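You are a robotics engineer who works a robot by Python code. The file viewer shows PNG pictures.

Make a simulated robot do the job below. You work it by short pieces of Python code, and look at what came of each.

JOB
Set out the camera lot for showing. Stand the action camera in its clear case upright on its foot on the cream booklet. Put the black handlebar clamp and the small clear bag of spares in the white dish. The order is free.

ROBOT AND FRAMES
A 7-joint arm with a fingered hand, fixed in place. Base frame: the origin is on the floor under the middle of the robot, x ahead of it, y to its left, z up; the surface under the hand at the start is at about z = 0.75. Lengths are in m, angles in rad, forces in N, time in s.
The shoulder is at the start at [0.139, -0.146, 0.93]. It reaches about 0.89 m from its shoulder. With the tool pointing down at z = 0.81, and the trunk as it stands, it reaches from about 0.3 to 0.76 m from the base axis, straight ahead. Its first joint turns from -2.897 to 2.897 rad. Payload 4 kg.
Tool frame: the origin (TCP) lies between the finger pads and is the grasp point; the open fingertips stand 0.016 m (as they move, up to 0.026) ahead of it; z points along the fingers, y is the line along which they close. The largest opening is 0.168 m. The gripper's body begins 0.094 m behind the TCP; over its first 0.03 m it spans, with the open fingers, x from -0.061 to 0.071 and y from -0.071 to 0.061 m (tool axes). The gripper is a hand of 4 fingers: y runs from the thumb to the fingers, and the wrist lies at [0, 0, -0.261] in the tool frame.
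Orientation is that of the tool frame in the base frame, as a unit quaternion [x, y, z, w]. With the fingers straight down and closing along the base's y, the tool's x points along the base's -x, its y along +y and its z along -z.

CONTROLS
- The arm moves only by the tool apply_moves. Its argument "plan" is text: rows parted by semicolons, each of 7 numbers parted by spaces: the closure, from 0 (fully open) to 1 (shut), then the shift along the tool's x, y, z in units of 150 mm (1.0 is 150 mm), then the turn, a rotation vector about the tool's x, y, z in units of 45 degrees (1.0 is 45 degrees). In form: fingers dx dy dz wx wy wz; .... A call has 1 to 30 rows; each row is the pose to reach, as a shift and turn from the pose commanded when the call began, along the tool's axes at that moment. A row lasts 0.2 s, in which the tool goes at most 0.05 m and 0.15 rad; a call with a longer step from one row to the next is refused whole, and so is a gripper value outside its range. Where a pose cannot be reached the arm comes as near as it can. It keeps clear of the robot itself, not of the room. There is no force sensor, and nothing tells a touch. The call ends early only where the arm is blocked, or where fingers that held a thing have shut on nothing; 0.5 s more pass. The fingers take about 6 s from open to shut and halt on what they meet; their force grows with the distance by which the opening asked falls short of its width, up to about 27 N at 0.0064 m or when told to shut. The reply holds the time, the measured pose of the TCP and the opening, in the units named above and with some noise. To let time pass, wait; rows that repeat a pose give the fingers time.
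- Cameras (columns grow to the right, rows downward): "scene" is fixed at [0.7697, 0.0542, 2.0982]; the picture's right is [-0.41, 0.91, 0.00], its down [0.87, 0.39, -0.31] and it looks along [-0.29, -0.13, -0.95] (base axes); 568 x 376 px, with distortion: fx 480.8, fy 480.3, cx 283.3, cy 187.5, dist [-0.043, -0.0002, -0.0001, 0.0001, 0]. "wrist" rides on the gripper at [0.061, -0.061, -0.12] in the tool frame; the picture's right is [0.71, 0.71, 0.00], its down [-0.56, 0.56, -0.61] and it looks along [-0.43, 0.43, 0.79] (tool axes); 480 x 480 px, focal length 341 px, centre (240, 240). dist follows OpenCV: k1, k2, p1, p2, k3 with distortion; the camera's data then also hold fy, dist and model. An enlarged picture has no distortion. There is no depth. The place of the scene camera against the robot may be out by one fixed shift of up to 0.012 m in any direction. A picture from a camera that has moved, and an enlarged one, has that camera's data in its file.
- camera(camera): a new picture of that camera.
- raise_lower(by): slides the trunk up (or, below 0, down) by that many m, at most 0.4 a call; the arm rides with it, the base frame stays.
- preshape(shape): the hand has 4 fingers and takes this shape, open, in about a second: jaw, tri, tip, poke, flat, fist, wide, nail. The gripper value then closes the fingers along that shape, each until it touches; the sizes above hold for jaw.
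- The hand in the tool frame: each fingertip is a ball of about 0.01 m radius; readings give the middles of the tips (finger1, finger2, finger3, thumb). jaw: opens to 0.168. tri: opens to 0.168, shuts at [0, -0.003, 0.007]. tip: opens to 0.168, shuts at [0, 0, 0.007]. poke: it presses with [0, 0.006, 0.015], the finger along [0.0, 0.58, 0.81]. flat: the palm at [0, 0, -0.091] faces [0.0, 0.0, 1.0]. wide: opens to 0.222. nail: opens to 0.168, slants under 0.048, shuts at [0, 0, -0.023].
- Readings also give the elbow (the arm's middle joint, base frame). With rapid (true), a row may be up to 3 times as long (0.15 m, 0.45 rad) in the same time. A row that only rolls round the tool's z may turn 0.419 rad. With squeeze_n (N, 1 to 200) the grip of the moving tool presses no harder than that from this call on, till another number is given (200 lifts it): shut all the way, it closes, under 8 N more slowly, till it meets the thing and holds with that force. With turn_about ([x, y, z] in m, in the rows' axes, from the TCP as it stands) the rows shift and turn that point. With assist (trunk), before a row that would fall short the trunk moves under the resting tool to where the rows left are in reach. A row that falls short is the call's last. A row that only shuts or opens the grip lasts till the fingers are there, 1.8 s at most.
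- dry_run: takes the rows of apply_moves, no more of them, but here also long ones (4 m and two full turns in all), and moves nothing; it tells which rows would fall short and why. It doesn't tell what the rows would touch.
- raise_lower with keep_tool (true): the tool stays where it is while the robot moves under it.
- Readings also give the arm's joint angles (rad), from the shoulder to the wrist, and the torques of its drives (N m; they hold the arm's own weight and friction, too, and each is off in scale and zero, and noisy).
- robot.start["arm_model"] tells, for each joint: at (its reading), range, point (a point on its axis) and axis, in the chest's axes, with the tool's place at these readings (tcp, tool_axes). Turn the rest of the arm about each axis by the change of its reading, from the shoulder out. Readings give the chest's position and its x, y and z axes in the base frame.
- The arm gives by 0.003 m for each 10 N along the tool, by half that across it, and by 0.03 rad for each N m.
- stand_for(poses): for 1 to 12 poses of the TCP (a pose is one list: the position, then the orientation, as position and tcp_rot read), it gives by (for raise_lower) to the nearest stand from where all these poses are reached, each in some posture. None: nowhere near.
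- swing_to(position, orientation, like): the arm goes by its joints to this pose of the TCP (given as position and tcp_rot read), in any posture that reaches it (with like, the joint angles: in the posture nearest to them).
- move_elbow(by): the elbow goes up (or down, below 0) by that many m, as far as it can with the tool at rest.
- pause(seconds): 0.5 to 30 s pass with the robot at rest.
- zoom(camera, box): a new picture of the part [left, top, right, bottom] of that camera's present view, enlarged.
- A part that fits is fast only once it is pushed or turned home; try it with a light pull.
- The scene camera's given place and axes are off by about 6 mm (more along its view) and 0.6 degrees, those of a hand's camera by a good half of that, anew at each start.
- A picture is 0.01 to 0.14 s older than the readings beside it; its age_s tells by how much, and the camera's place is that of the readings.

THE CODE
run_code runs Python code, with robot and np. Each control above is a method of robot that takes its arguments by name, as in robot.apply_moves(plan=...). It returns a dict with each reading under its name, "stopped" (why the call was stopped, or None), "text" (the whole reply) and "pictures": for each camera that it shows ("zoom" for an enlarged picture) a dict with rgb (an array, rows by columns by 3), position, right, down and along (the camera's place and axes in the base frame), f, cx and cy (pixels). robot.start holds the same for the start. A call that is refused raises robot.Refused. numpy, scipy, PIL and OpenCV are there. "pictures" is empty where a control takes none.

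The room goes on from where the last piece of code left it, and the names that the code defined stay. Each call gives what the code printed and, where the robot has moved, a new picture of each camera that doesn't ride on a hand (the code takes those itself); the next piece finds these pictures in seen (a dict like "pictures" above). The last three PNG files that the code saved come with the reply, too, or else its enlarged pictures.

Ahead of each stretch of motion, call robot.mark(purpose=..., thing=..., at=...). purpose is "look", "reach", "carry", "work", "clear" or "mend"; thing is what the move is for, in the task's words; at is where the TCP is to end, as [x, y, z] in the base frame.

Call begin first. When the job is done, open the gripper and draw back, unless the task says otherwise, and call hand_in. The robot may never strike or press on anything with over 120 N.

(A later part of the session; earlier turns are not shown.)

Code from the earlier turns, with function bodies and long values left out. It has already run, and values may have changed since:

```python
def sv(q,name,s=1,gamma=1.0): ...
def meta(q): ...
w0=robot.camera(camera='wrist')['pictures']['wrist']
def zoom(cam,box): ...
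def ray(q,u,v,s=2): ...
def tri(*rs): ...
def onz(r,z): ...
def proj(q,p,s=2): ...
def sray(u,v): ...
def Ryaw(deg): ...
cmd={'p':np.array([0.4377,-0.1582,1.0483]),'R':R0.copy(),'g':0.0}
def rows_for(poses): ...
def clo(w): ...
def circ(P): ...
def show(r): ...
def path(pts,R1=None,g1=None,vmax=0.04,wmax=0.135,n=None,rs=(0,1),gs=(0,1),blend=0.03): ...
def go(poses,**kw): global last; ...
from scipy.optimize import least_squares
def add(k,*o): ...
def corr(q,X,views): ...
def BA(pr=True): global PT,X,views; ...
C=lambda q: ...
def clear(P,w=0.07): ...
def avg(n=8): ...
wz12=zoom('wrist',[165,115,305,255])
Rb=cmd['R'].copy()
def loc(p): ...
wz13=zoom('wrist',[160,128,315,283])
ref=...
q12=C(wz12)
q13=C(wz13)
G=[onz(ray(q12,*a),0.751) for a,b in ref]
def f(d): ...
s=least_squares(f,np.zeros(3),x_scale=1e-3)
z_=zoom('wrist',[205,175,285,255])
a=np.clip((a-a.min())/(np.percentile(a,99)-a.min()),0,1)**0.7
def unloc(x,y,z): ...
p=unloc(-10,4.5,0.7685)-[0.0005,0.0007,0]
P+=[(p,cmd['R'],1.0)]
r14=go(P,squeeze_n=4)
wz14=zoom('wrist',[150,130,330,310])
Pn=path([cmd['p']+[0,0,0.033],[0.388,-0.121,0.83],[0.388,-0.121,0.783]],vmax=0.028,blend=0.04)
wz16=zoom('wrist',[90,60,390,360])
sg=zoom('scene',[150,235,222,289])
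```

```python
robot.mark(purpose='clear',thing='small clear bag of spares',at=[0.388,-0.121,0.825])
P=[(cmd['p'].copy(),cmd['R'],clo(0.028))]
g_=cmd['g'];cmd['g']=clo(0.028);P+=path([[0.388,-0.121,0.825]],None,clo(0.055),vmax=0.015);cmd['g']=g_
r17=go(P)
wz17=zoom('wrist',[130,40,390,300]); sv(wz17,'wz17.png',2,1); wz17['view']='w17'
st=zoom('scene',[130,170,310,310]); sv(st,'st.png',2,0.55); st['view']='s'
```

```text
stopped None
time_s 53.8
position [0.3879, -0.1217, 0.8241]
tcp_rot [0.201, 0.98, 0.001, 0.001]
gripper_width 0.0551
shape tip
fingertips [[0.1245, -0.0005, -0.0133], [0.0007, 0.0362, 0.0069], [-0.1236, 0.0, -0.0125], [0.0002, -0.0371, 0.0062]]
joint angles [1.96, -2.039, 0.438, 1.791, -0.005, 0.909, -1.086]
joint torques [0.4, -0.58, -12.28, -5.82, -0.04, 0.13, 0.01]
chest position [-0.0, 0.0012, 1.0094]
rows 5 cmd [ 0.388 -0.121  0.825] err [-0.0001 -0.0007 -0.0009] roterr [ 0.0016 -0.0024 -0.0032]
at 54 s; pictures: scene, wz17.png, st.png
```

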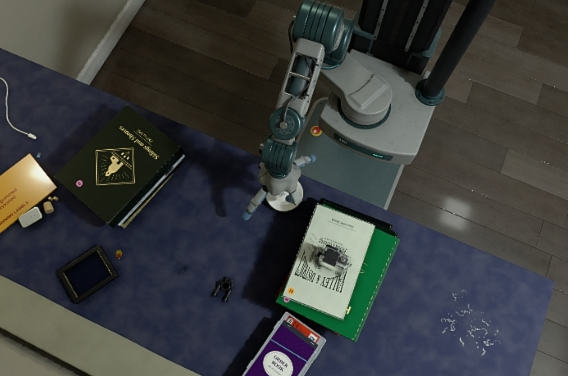

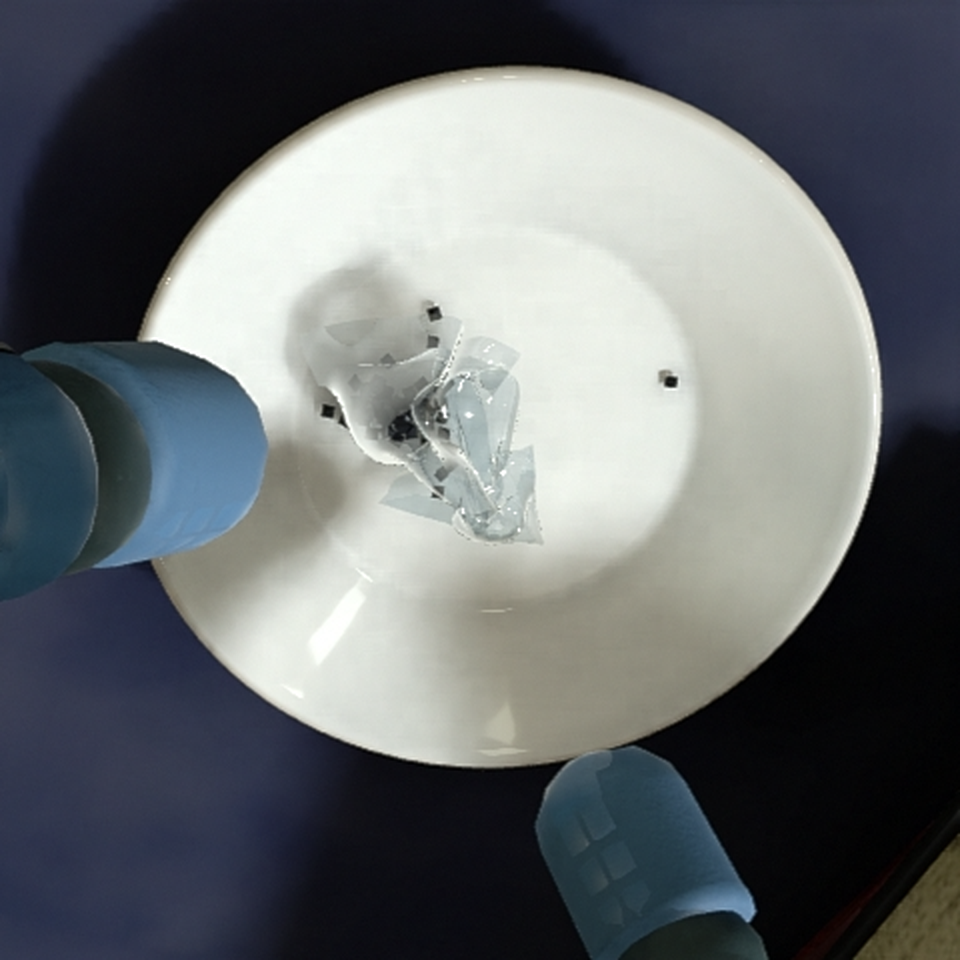

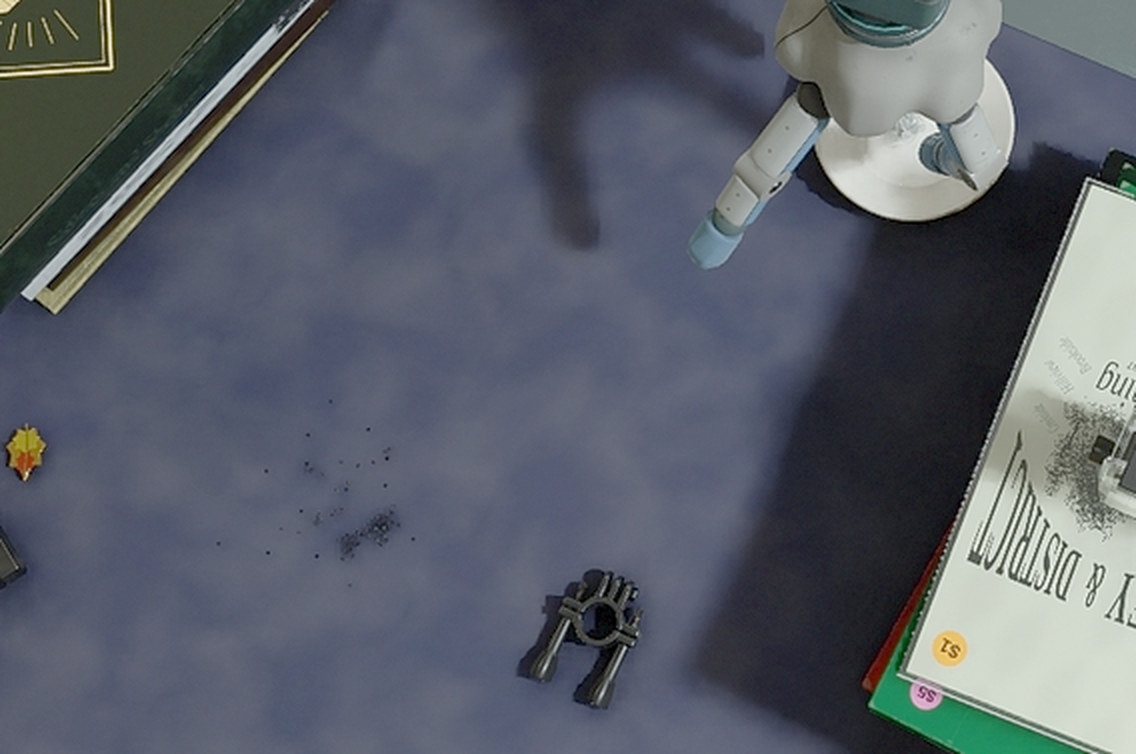

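```python
robot.mark(purpose='reach',thing='black handlebar clamp',at=[0.6905,-0.1492,0.7665])
Pn=path([[0.6900,-0.1492,0.825],[0.6900,-0.1492,0.7665]],Ryaw(-0.5),clo(0.064),rs=(0,0.8),gs=(0,0.5),blend=0.045)
print(clear(Pn))
r18=go(Pn)
wz18=zoom('wrist',[110,90,370,350]); sv(wz18,'wz18.png',2,0.55); wz18['view']='w18'
for k in ('clamp ring','gapL','gapR'): print(k,proj(C(wz18),PT[k]))
sd3=zoom('scene',[250,168,320,218]); sv(sd3,'sd3.png',2,1.3); sd3['view']='s'
```

```text
{'stack': np.float64(0.008), 'cam': np.float64(0.103), 'dark': np.float64(0.177), 'pbox': np.float64(0.055), 'frame': np.float64(0.211)}
stopped None
time_s 57.3
position [0.6899, -0.1496, 0.7654]
tcp_rot [0.004, 1.0, 0.002, 0.001]
gripper_width 0.063
shape tip
fingertips [[0.1245, -0.0005, -0.0133], [0.001, 0.0415, 0.0072], [-0.1236, 0.0, -0.0125], [-0.0002, -0.0411, 0.0062]]
joint angles [0.983, -0.958, 1.164, 0.714, -0.01, 1.264, -1.576]
joint torques [0.53, -1.11, -16.57, -5.52, -0.01, -0.16, 0.06]
chest position [-0.0002, 0.0012, 1.0089]
rows 13 cmd [ 0.69   -0.1492  0.7665] err [-0.0001 -0.0004 -0.0011] roterr [ 0.004  -0.002   0.0007]
clamp ring [501.3491 497.3204]
gapL [432.1394 442.6507]
gapR [562.6373 549.2603]
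at 57 s; pictures: scene, wz18.png, sd3.png
```

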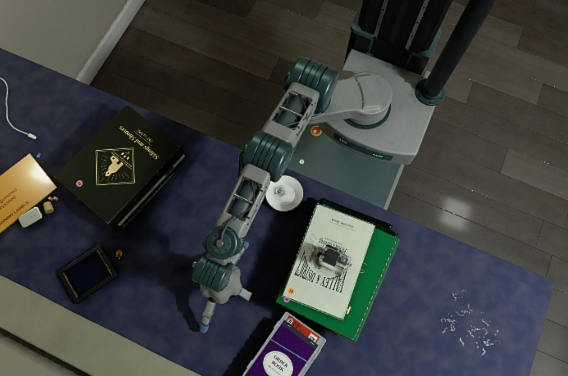

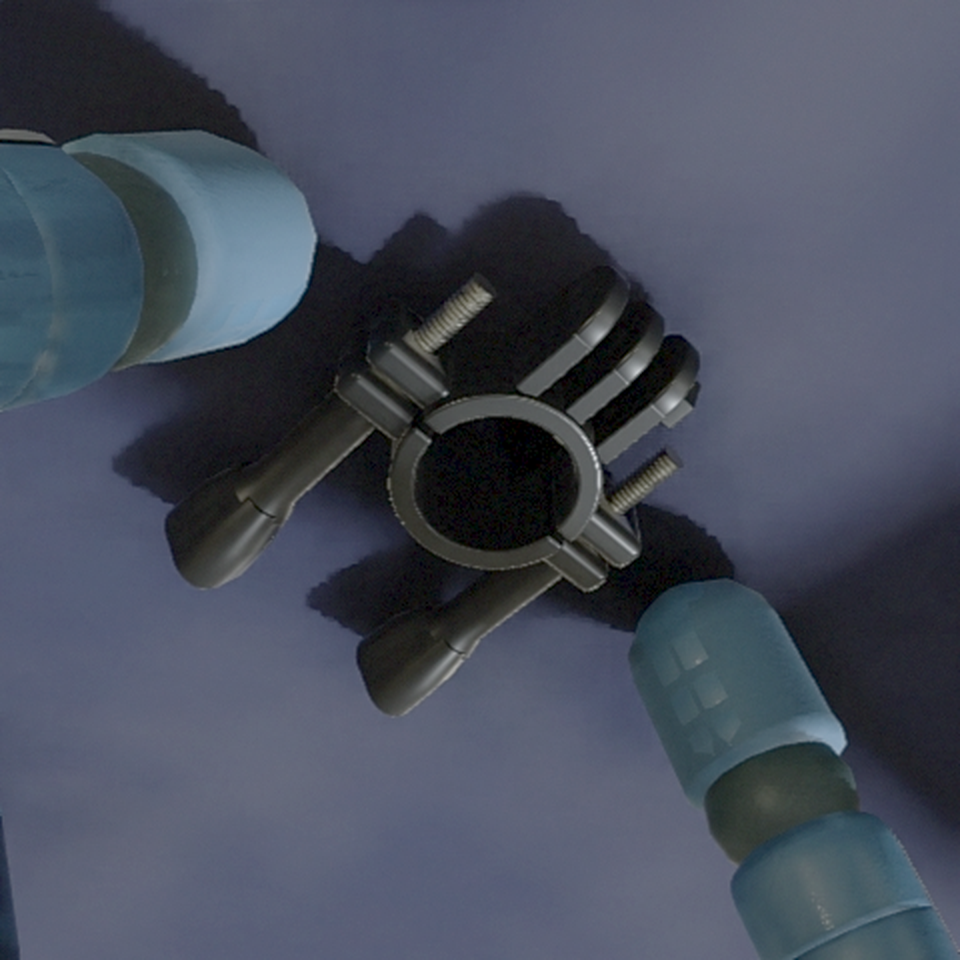

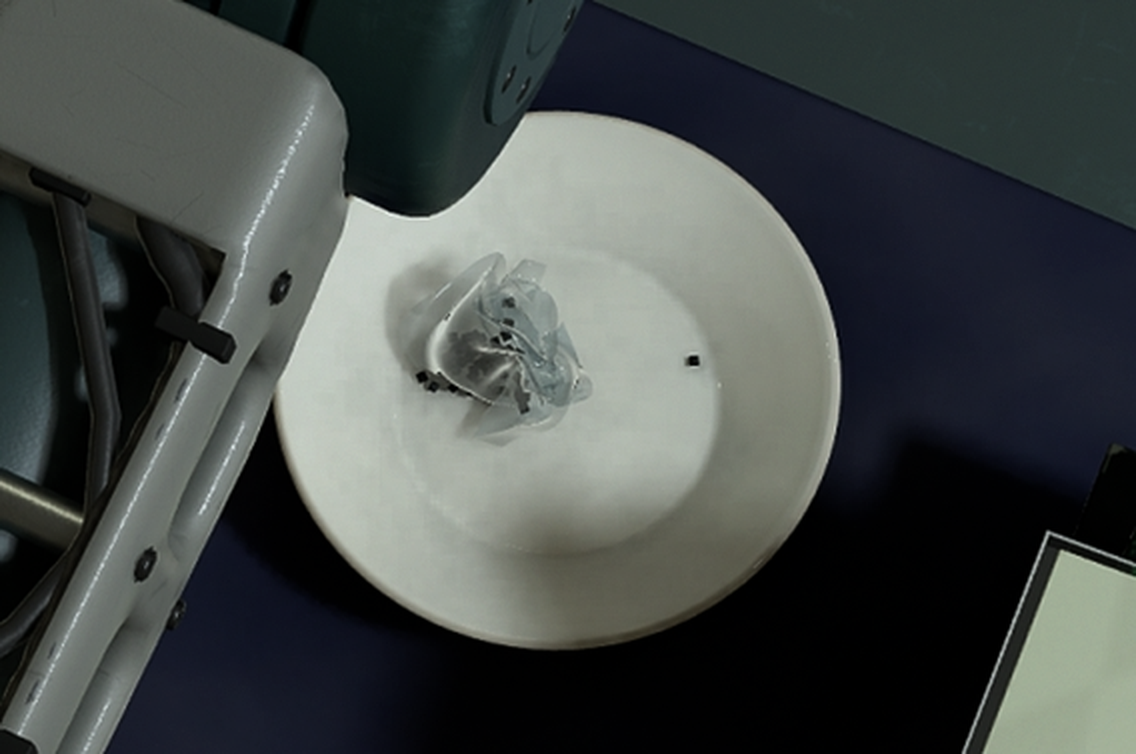

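```python
r19=go([(cmd['p'].copy(),cmd['R'],1.0)],squeeze_n=9)
wz19=zoom('wrist',[110,90,370,350]); sv(wz19,'wz19.png',2,0.55); wz19['view']='w19'
for n,u in dict(a=(762,251),b=(776,268),c=(760,311),d=(786,343),e=(763,372)).items():
    print(n,[onz(ray(C(w0),*u),z) for z in (0.77,0.80,0.83,0.86)])
print('bag',onz(ray(C(sd3),505,350),0.764))
```

```text
stopped None
time_s 59.3
position [0.6924, -0.15, 0.7661]
tcp_rot [0.005, 1.0, 0.002, 0.001]
gripper_width 0.0428
shape tip
fingertips [[0.1136, 0.0002, -0.0062], [0.0, 0.0285, 0.0049], [-0.1141, -0.0006, -0.0066], [0.0002, -0.0296, 0.0057]]
joint angles [0.983, -0.958, 1.164, 0.714, -0.012, 1.262, -1.574]
joint torques [0.52, -0.58, -16.66, -5.89, 0.01, 0.12, 0.09]
chest position [-0.0, 0.0012, 1.0088]
rows 1 cmd [ 0.69   -0.1492  0.7665] err [ 0.0024 -0.0008 -0.0004] roterr [ 0.004  -0.002  -0.0013]
a [array([ 0.3584, -0.0037,  0.77  ]), array([ 0.3599, -0.0199,  0.8   ]), array([ 0.3615, -0.0361,  0.83  ]), array([ 0.363 , -0.0523,  0.86  ])]
b [array([0.3579, 0.0112, 0.77  ]), array([ 0.3595, -0.0061,  0.8   ]), array([ 0.3611, -0.0234,  0.83  ]), array([ 0.3627, -0.0408,  0.86  ])]
c [array([0.379 , 0.0284, 0.77  ]), array([0.379 , 0.0098, 0.8   ]), array([ 0.379 , -0.0089,  0.83  ]), array([ 0.379 , -0.0275,  0.86  ])]
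d [array([0.3789, 0.0593, 0.77  ]), array([0.3789, 0.0384, 0.8   ]), array([0.3789, 0.0174, 0.83  ]), array([ 0.3789, -0.0036,  0.86  ])]
e [array([0.4003, 0.0673, 0.77  ]), array([0.3987, 0.0457, 0.8   ]), array([0.397 , 0.0242, 0.83  ]), array([0.3954, 0.0026, 0.86  ])]
bag [ 0.3783 -0.122   0.764 ]
at 59 s; pictures: scene, wz19.png
```

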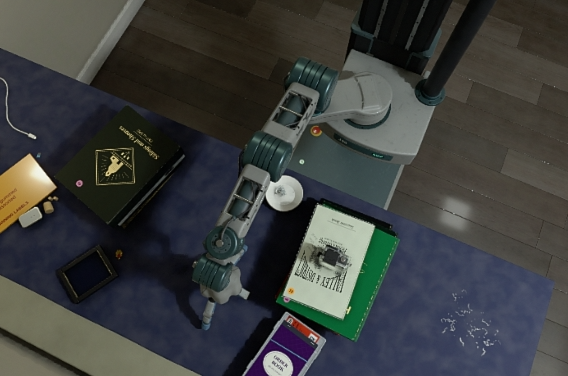

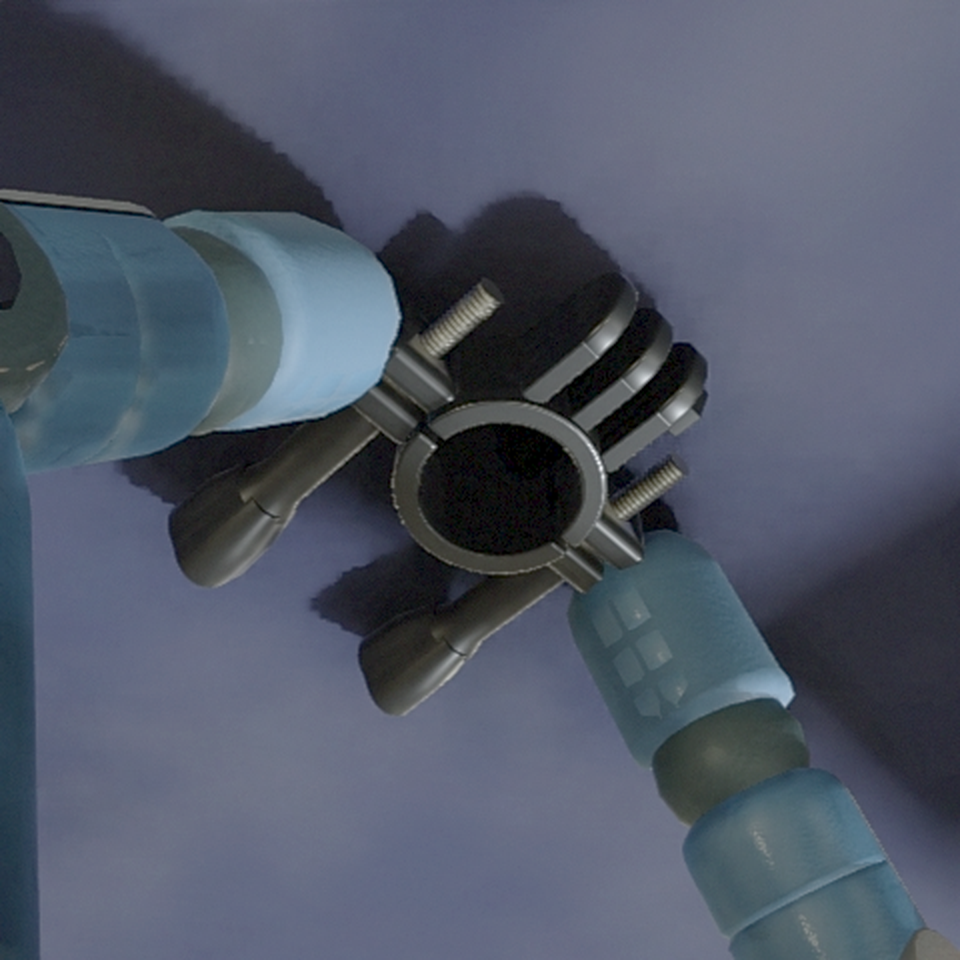

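```python
robot.mark(purpose='carry',thing='black handlebar clamp',at=[0.3773,-0.098,0.783])
Pn=path([cmd['p']+[0,0,0.062],[0.3773,-0.098,0.828],[0.3773,-0.098,0.792]],Ryaw(-20),vmax=0.03,rs=(0.15,0.85),blend=0.04)
r20=go(Pn)
wz20=zoom('wrist',[90,70,390,370]); sv(wz20,'wz20.png',2,0.8); wz20['view']='w20'
```

```text
stopped None
time_s 63.6
position [0.3777, -0.097, 0.7926]
tcp_rot [0.173, 0.985, 0.0, 0.0]
gripper_width 0.0428
shape tip
fingertips [[0.0986, -0.0002, 0.0046], [0.0, 0.0285, 0.0049], [-0.0982, 0.0001, 0.0043], [0.0002, -0.0296, 0.0057]]
joint angles [1.881, -2.046, 0.449, 1.908, -0.002, 0.784, -1.056]
joint torques [-0.01, -0.8, -12.36, -5.44, 0.01, 0.01, 0.03]
chest position [0.0001, 0.0012, 1.0095]
rows 19 cmd [ 0.3773 -0.098   0.792 ] err [0.0004 0.001  0.0006] roterr [0.     0.     0.0013]
at 64 s; pictures: scene, wz20.png
```

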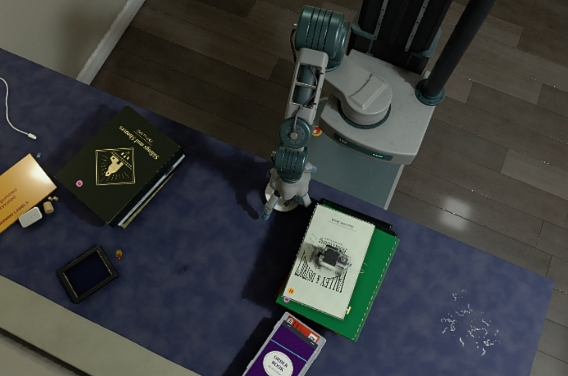

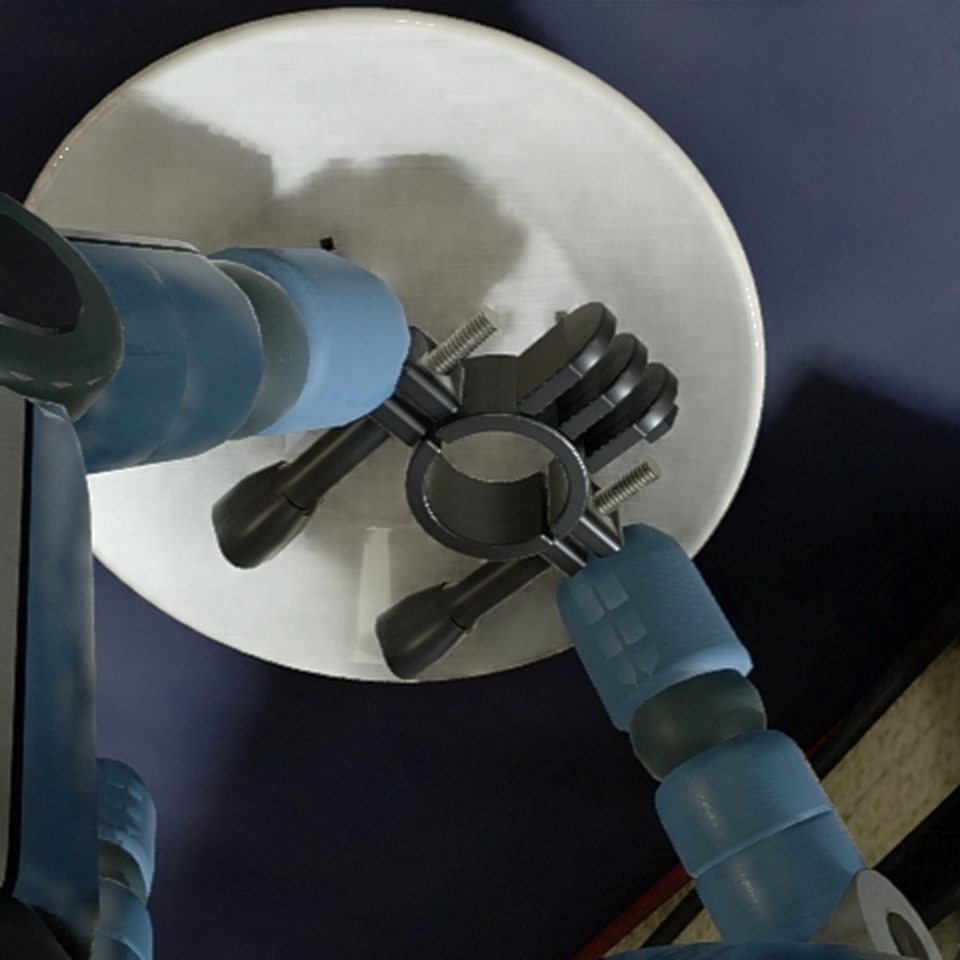

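```python
r21=go(path([[0.3773,-0.0995,0.782]],vmax=0.005))
wz21=zoom('wrist',[90,70,390,370]); sv(wz21,'wz21.png',2,0.8); wz21['view']='w21'
robot.mark(purpose='clear',thing='black handlebar clamp',at=[0.3773,-0.1,0.835])
p0=cmd['p'].copy()
P=[(p0+[0,-0.0005,0.0005],cmd['R'],clo(0.049)),(p0+[0,-0.0005,0.0005],cmd['R'],clo(0.052)),(p0+[0,-0.0005,0.004],cmd['R'],clo(0.057)),(p0+[0,-0.0005,0.012],cmd['R'],clo(0.060)),(p0+[0,-0.0005,0.026],cmd['R'],clo(0.060)),(p0+[0,-0.0005,0.042],cmd['R'],clo(0.060)),(p0+[0,-0.0005,0.053],cmd['R'],clo(0.060))]
r22=go(P)
wz22=zoom('wrist',[80,20,350,290]); sv(wz22,'wz22.png',2,0.8); wz22['view']='w22'
```

```text
stopped None
time_s 65.6
position [0.3776, -0.0984, 0.7825]
tcp_rot [0.173, 0.985, 0.001, 0.001]
gripper_width 0.0428
shape tip
fingertips [[0.0986, -0.0002, 0.0046], [0.0, 0.0285, 0.0049], [-0.0982, 0.0001, 0.0043], [0.0002, -0.0296, 0.0057]]
joint angles [1.881, -2.04, 0.469, 1.918, -0.002, 0.754, -1.063]
joint torques [0.21, -0.82, -11.77, -5.07, -0.31, -0.04, 0.01]
chest position [-0.0, 0.0011, 1.0096]
rows 3 cmd [ 0.3773 -0.0995  0.782 ] err [0.0003 0.0011 0.0005] roterr [ 0.0016 -0.0023  0.0013]
stopped None
time_s 68.2
position [0.3793, -0.0986, 0.8367]
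tcp_rot [0.173, 0.985, 0.0, 0.001]
gripper_width 0.0591
shape tip
fingertips [[0.1241, -0.0003, -0.0114], [0.0004, 0.0393, 0.0068], [-0.1234, 0.0005, -0.0128], [0.0, -0.0392, 0.0076]]
joint angles [1.847, -2.014, 0.34, 1.894, -0.002, 0.906, -1.056]
joint torques [0.02, -0.15, -11.2, -6.32, 0.01, 0.16, 0.04]
chest position [0.0001, 0.0012, 1.0095]
rows 7 cmd [ 0.3773 -0.1     0.835 ] err [0.002  0.0014 0.0017] roterr [-0.0003 -0.002   0.0013]
at 68 s; pictures: scene, wz21.png, wz22.png
```

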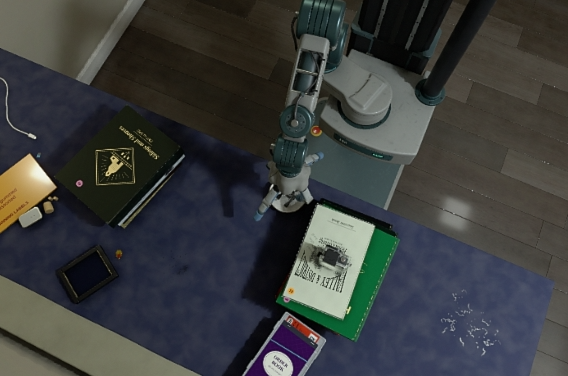

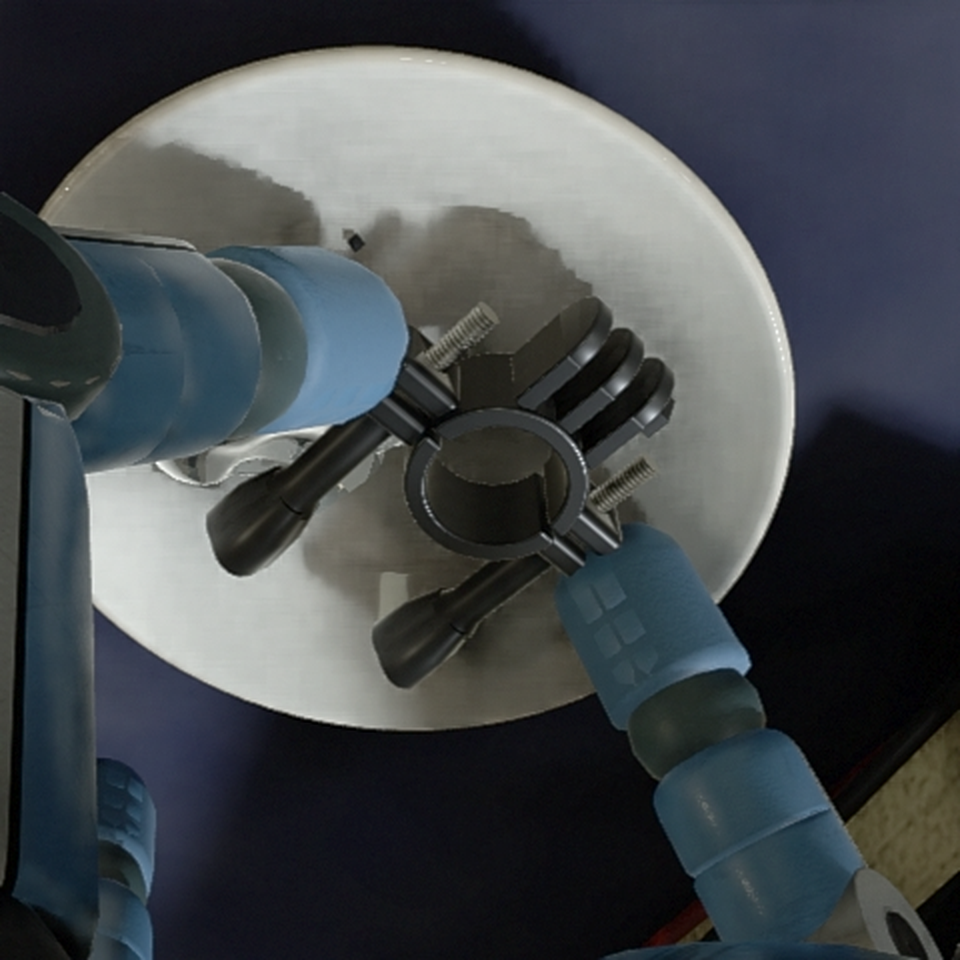

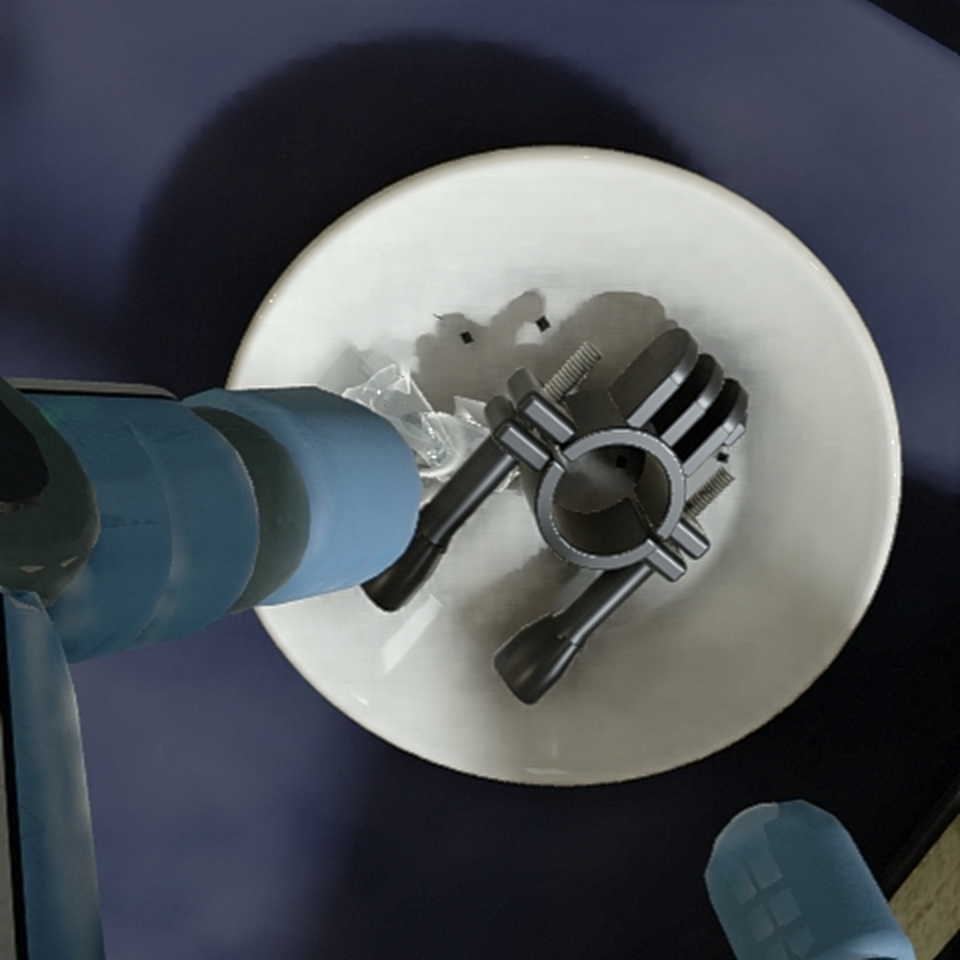

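```python
for u in [(548,462),(465,505),(440,497),(590,440)]: print(onz(ray(C(sg),*u),0.751))
h=onz(ray(C(sg),545,462),0.751)
robot.mark(purpose='mend',thing='spares spilled from the small clear bag',at=[h[0],h[1],0.77])
r23=go(path([[0.60,-0.232,0.835],[h[0],h[1],0.795]],Ryaw(-20),0.45,blend=0.08))
r24=robot.preshape(shape='nail');cmd['g']=0;show(r24)
r25=go([(cmd['p'].copy(),cmd['R'],clo(0.03))]*2)
w25=robot.camera(camera='wrist')['pictures']['wrist']; sv(w25,'w25.png',2,0.6); w25['view']='w25'
sn=zoom('scene',[120,205,250,310]); sv(sn,'sn.png',2,0.55)
```

```text
[ 0.6922 -0.2778  0.751 ]
[ 0.7067 -0.2891  0.751 ]
[ 0.7074 -0.2945  0.751 ]
[ 0.6847 -0.2721  0.751 ]
stopped None
time_s 71.4
position [0.6936, -0.2794, 0.7977]
tcp_rot [0.172, 0.985, 0.001, 0.0]
gripper_width 0.0915
shape tip
fingertips [[0.1241, -0.0003, -0.0114], [0.0, 0.0548, 0.0073], [-0.1234, 0.0005, -0.0128], [0.0, -0.0549, 0.0063]]
joint angles [0.826, -0.529, 1.183, 0.571, -0.009, 1.389, -1.51]
joint torques [0.58, -1.09, -18.43, -6.56, 0.07, 0.0, 0.0]
chest position [-0.0, 0.0011, 1.0089]
rows 13 cmd [ 0.6924 -0.2784  0.795 ] err [ 0.0012 -0.001   0.0027] roterr [ 0.002  -0.0003  0.0033]
stopped None
time_s 72.3
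position [0.6938, -0.2793, 0.7973]
tcp_rot [0.172, 0.985, 0.001, 0.0]
gripper_width 0.1669
shape nail
fingertips [[0.1241, -0.0003, -0.0114], [-0.0004, 0.0911, 0.0064], [-0.1234, 0.0005, -0.0128], [0.0, -0.0934, 0.0069]]
joint angles [0.827, -0.532, 1.183, 0.572, -0.005, 1.386, -1.511]
joint torques [0.24, -0.72, -18.48, -7.06, 0.02, 0.1, 0.02]
chest position [0.0002, 0.0011, 1.0089]
stopped None
time_s 75.2
position [0.6938, -0.2793, 0.7973]
tcp_rot [0.172, 0.985, 0.001, 0.0]
gripper_width 0.0303
shape nail
fingertips [[0.1241, -0.0003, -0.0114], [0.0001, 0.0253, -0.0236], [-0.124, -0.0001, -0.0128], [0.0003, -0.0243, -0.0239]]
joint angles [0.827, -0.532, 1.183, 0.572, -0.005, 1.386, -1.511]
joint torques [0.27, -0.75, -18.31, -6.99, -0.05, 0.07, 0.04]
chest position [0.0002, 0.0011, 1.0089]
rows 2 cmd [ 0.6924 -0.2784  0.795 ] err [ 0.0014 -0.0009  0.0023] roterr [ 0.002  -0.0003  0.0033]
at 75 s; pictures: scene, w25.png, sn.png
```

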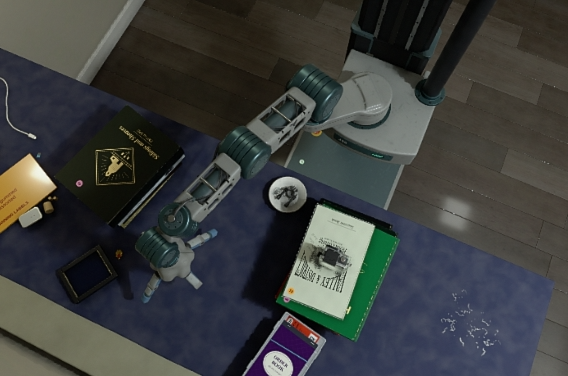

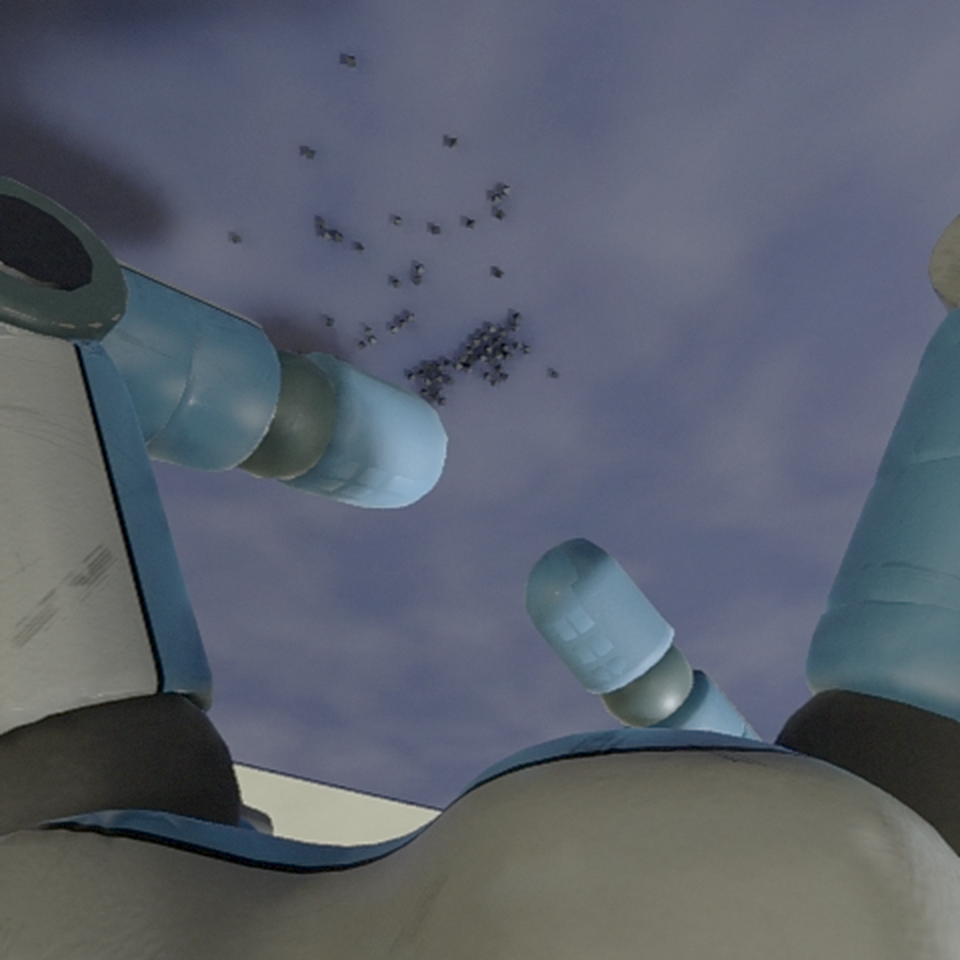

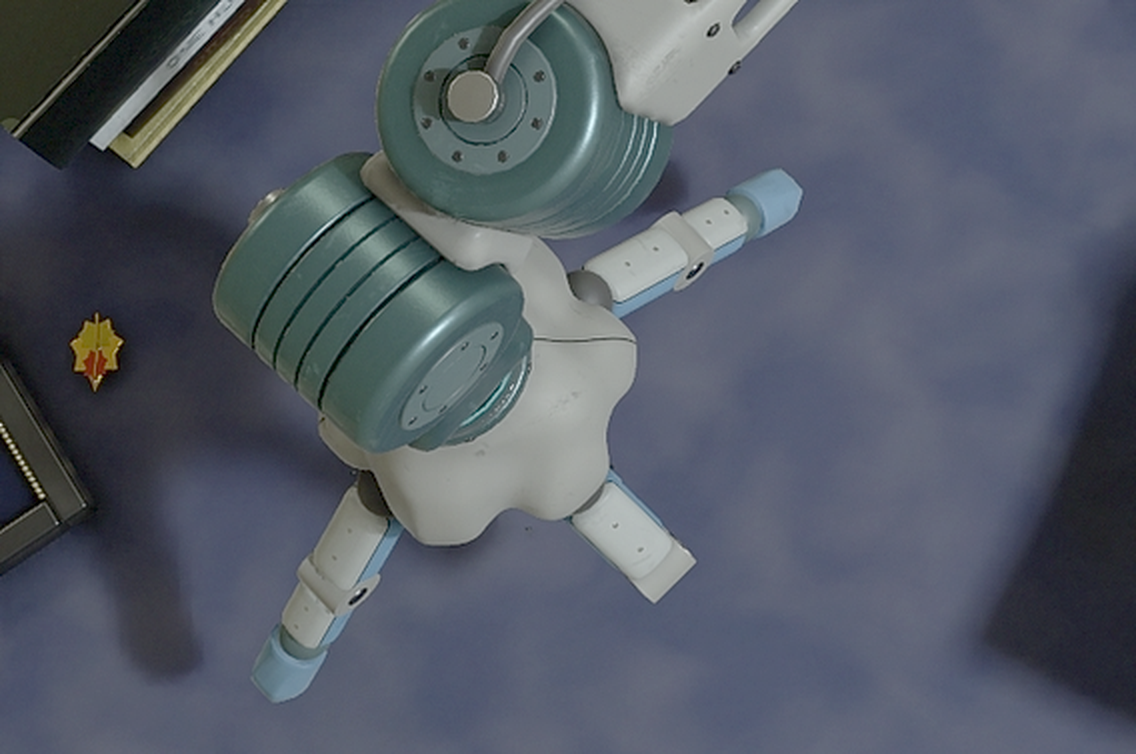

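```python
robot.mark(purpose='clear',thing='camera lot',at=[0.63,-0.28,0.99])
r26=go(path([[0.63,-0.28,0.99]],None,0.0,gs=(0.1,1)))
f1=zoom('scene',[254,170,314,216]); sv(f1,'f1.png',2,0.9); f1['view']='s'
f2=zoom('scene',[298,238,360,282]); sv(f2,'f2.png',2,0.8); f2['view']='s'
f3=zoom('scene',[40,90,420,360]); sv(f3,'f3.png',2,0.7)
d=np.array([0.5308-0.5706+0.0015,0.0857+0.2348,0.128])
for k in ('shutter','latch FL','latch FR','latch BR','latch BL','prong'): print(k,proj(C(f2),PT[k]+d))
```

```text
stopped None
time_s 77.2
position [0.6284, -0.2789, 0.9906]
tcp_rot [0.172, 0.985, 0.001, 0.0]
gripper_width 0.1656
shape nail
fingertips [[0.1241, -0.0003, -0.0114], [-0.0004, 0.0921, 0.0067], [-0.124, -0.0001, -0.0128], [-0.0001, -0.0918, 0.0074]]
joint angles [0.78, -0.435, 0.712, 0.749, 0.009, 1.681, -1.578]
joint torques [-0.24, -0.62, -15.4, -6.95, 0.02, 0.17, 0.02]
chest position [0.0001, 0.0011, 1.0093]
rows 8 cmd [ 0.63 -0.28  0.99] err [-0.0016  0.0011  0.0006] roterr [ 0.002  -0.0003  0.0033]
shutter [805.5273 363.4132]
latch FL [538.4111 183.81  ]
latch FR [748.6588 274.5879]
latch BR [665.4203 478.3407]
latch BL [455.3109 383.3735]
prong [789.4563 255.3133]
at 77 s; pictures: scene, f1.png, f2.png, f3.png
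```

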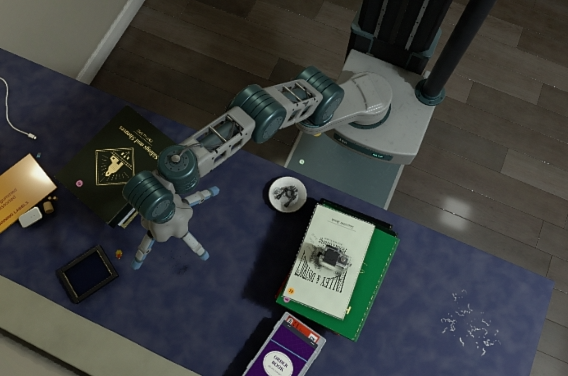

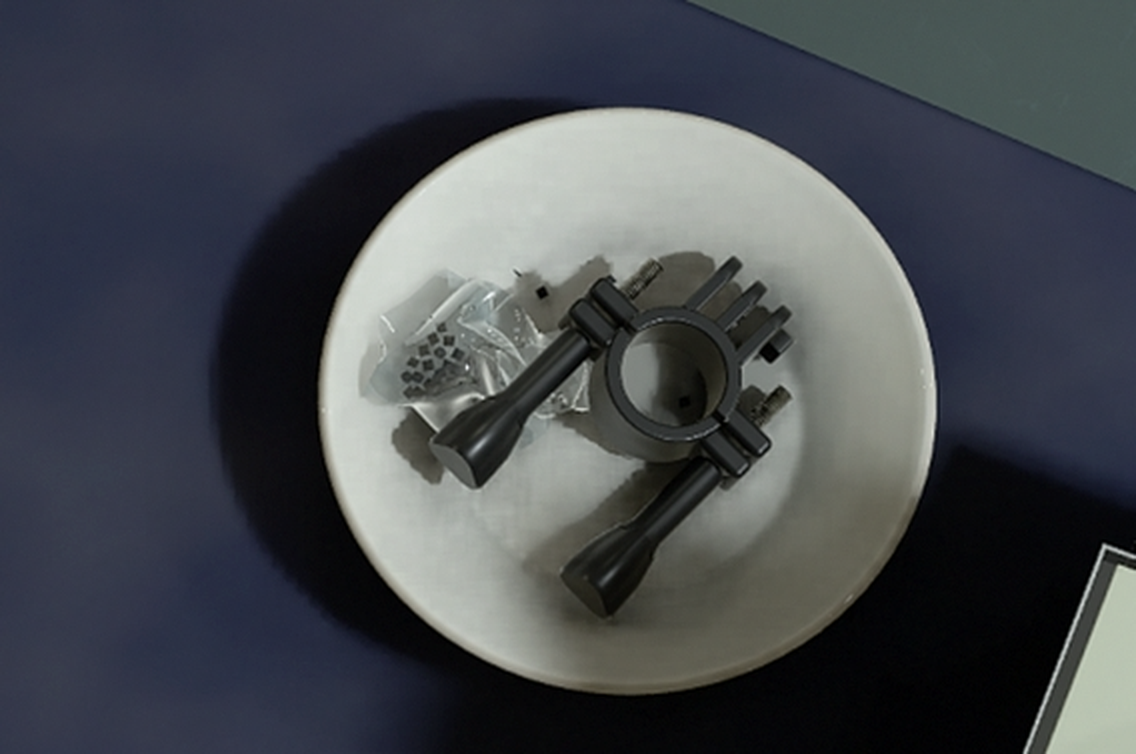

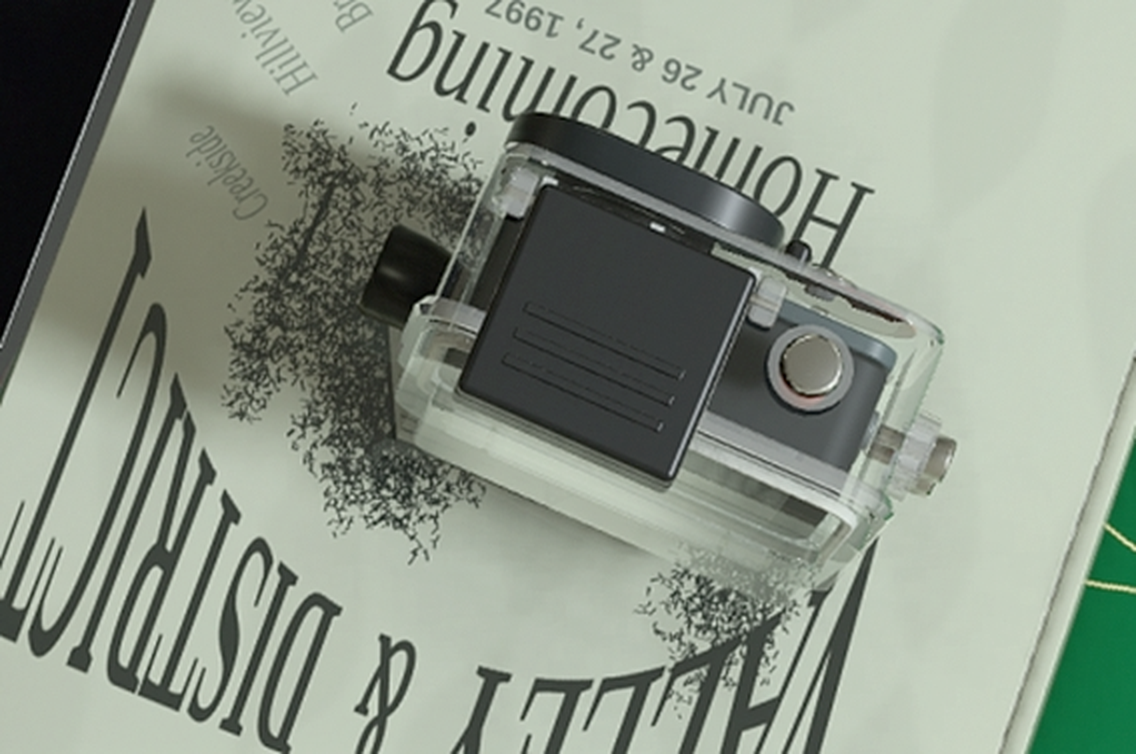

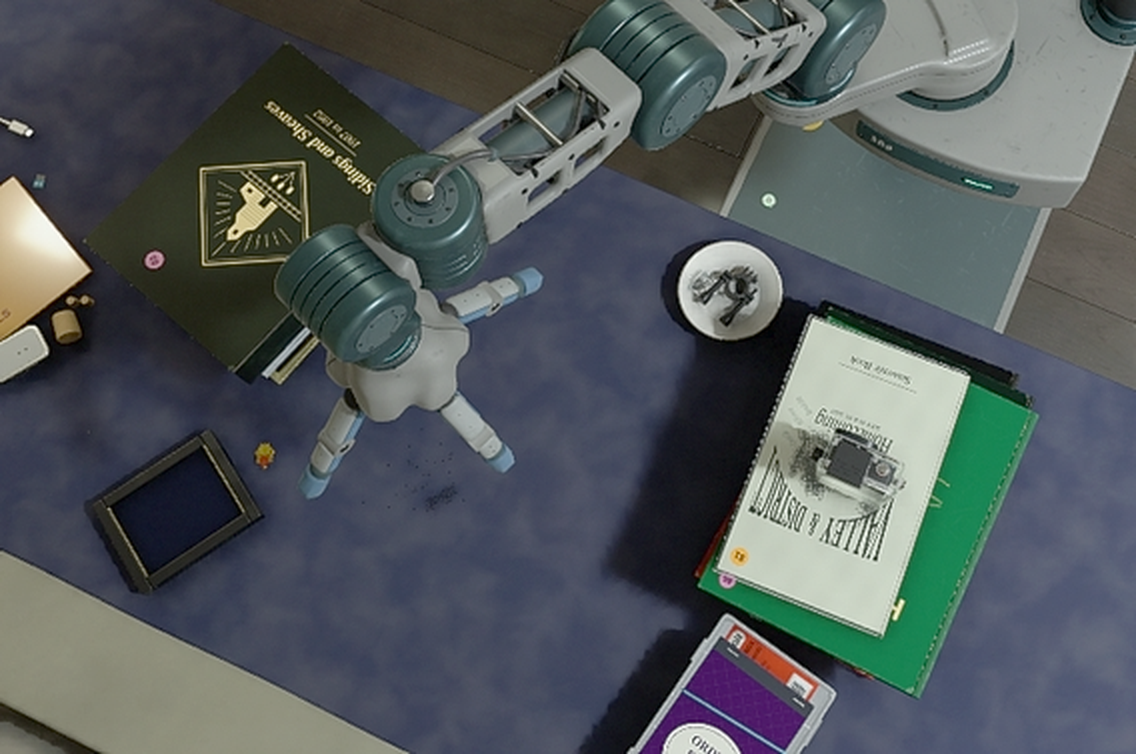

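Request:
hand_in()

```text
Handed in.
```

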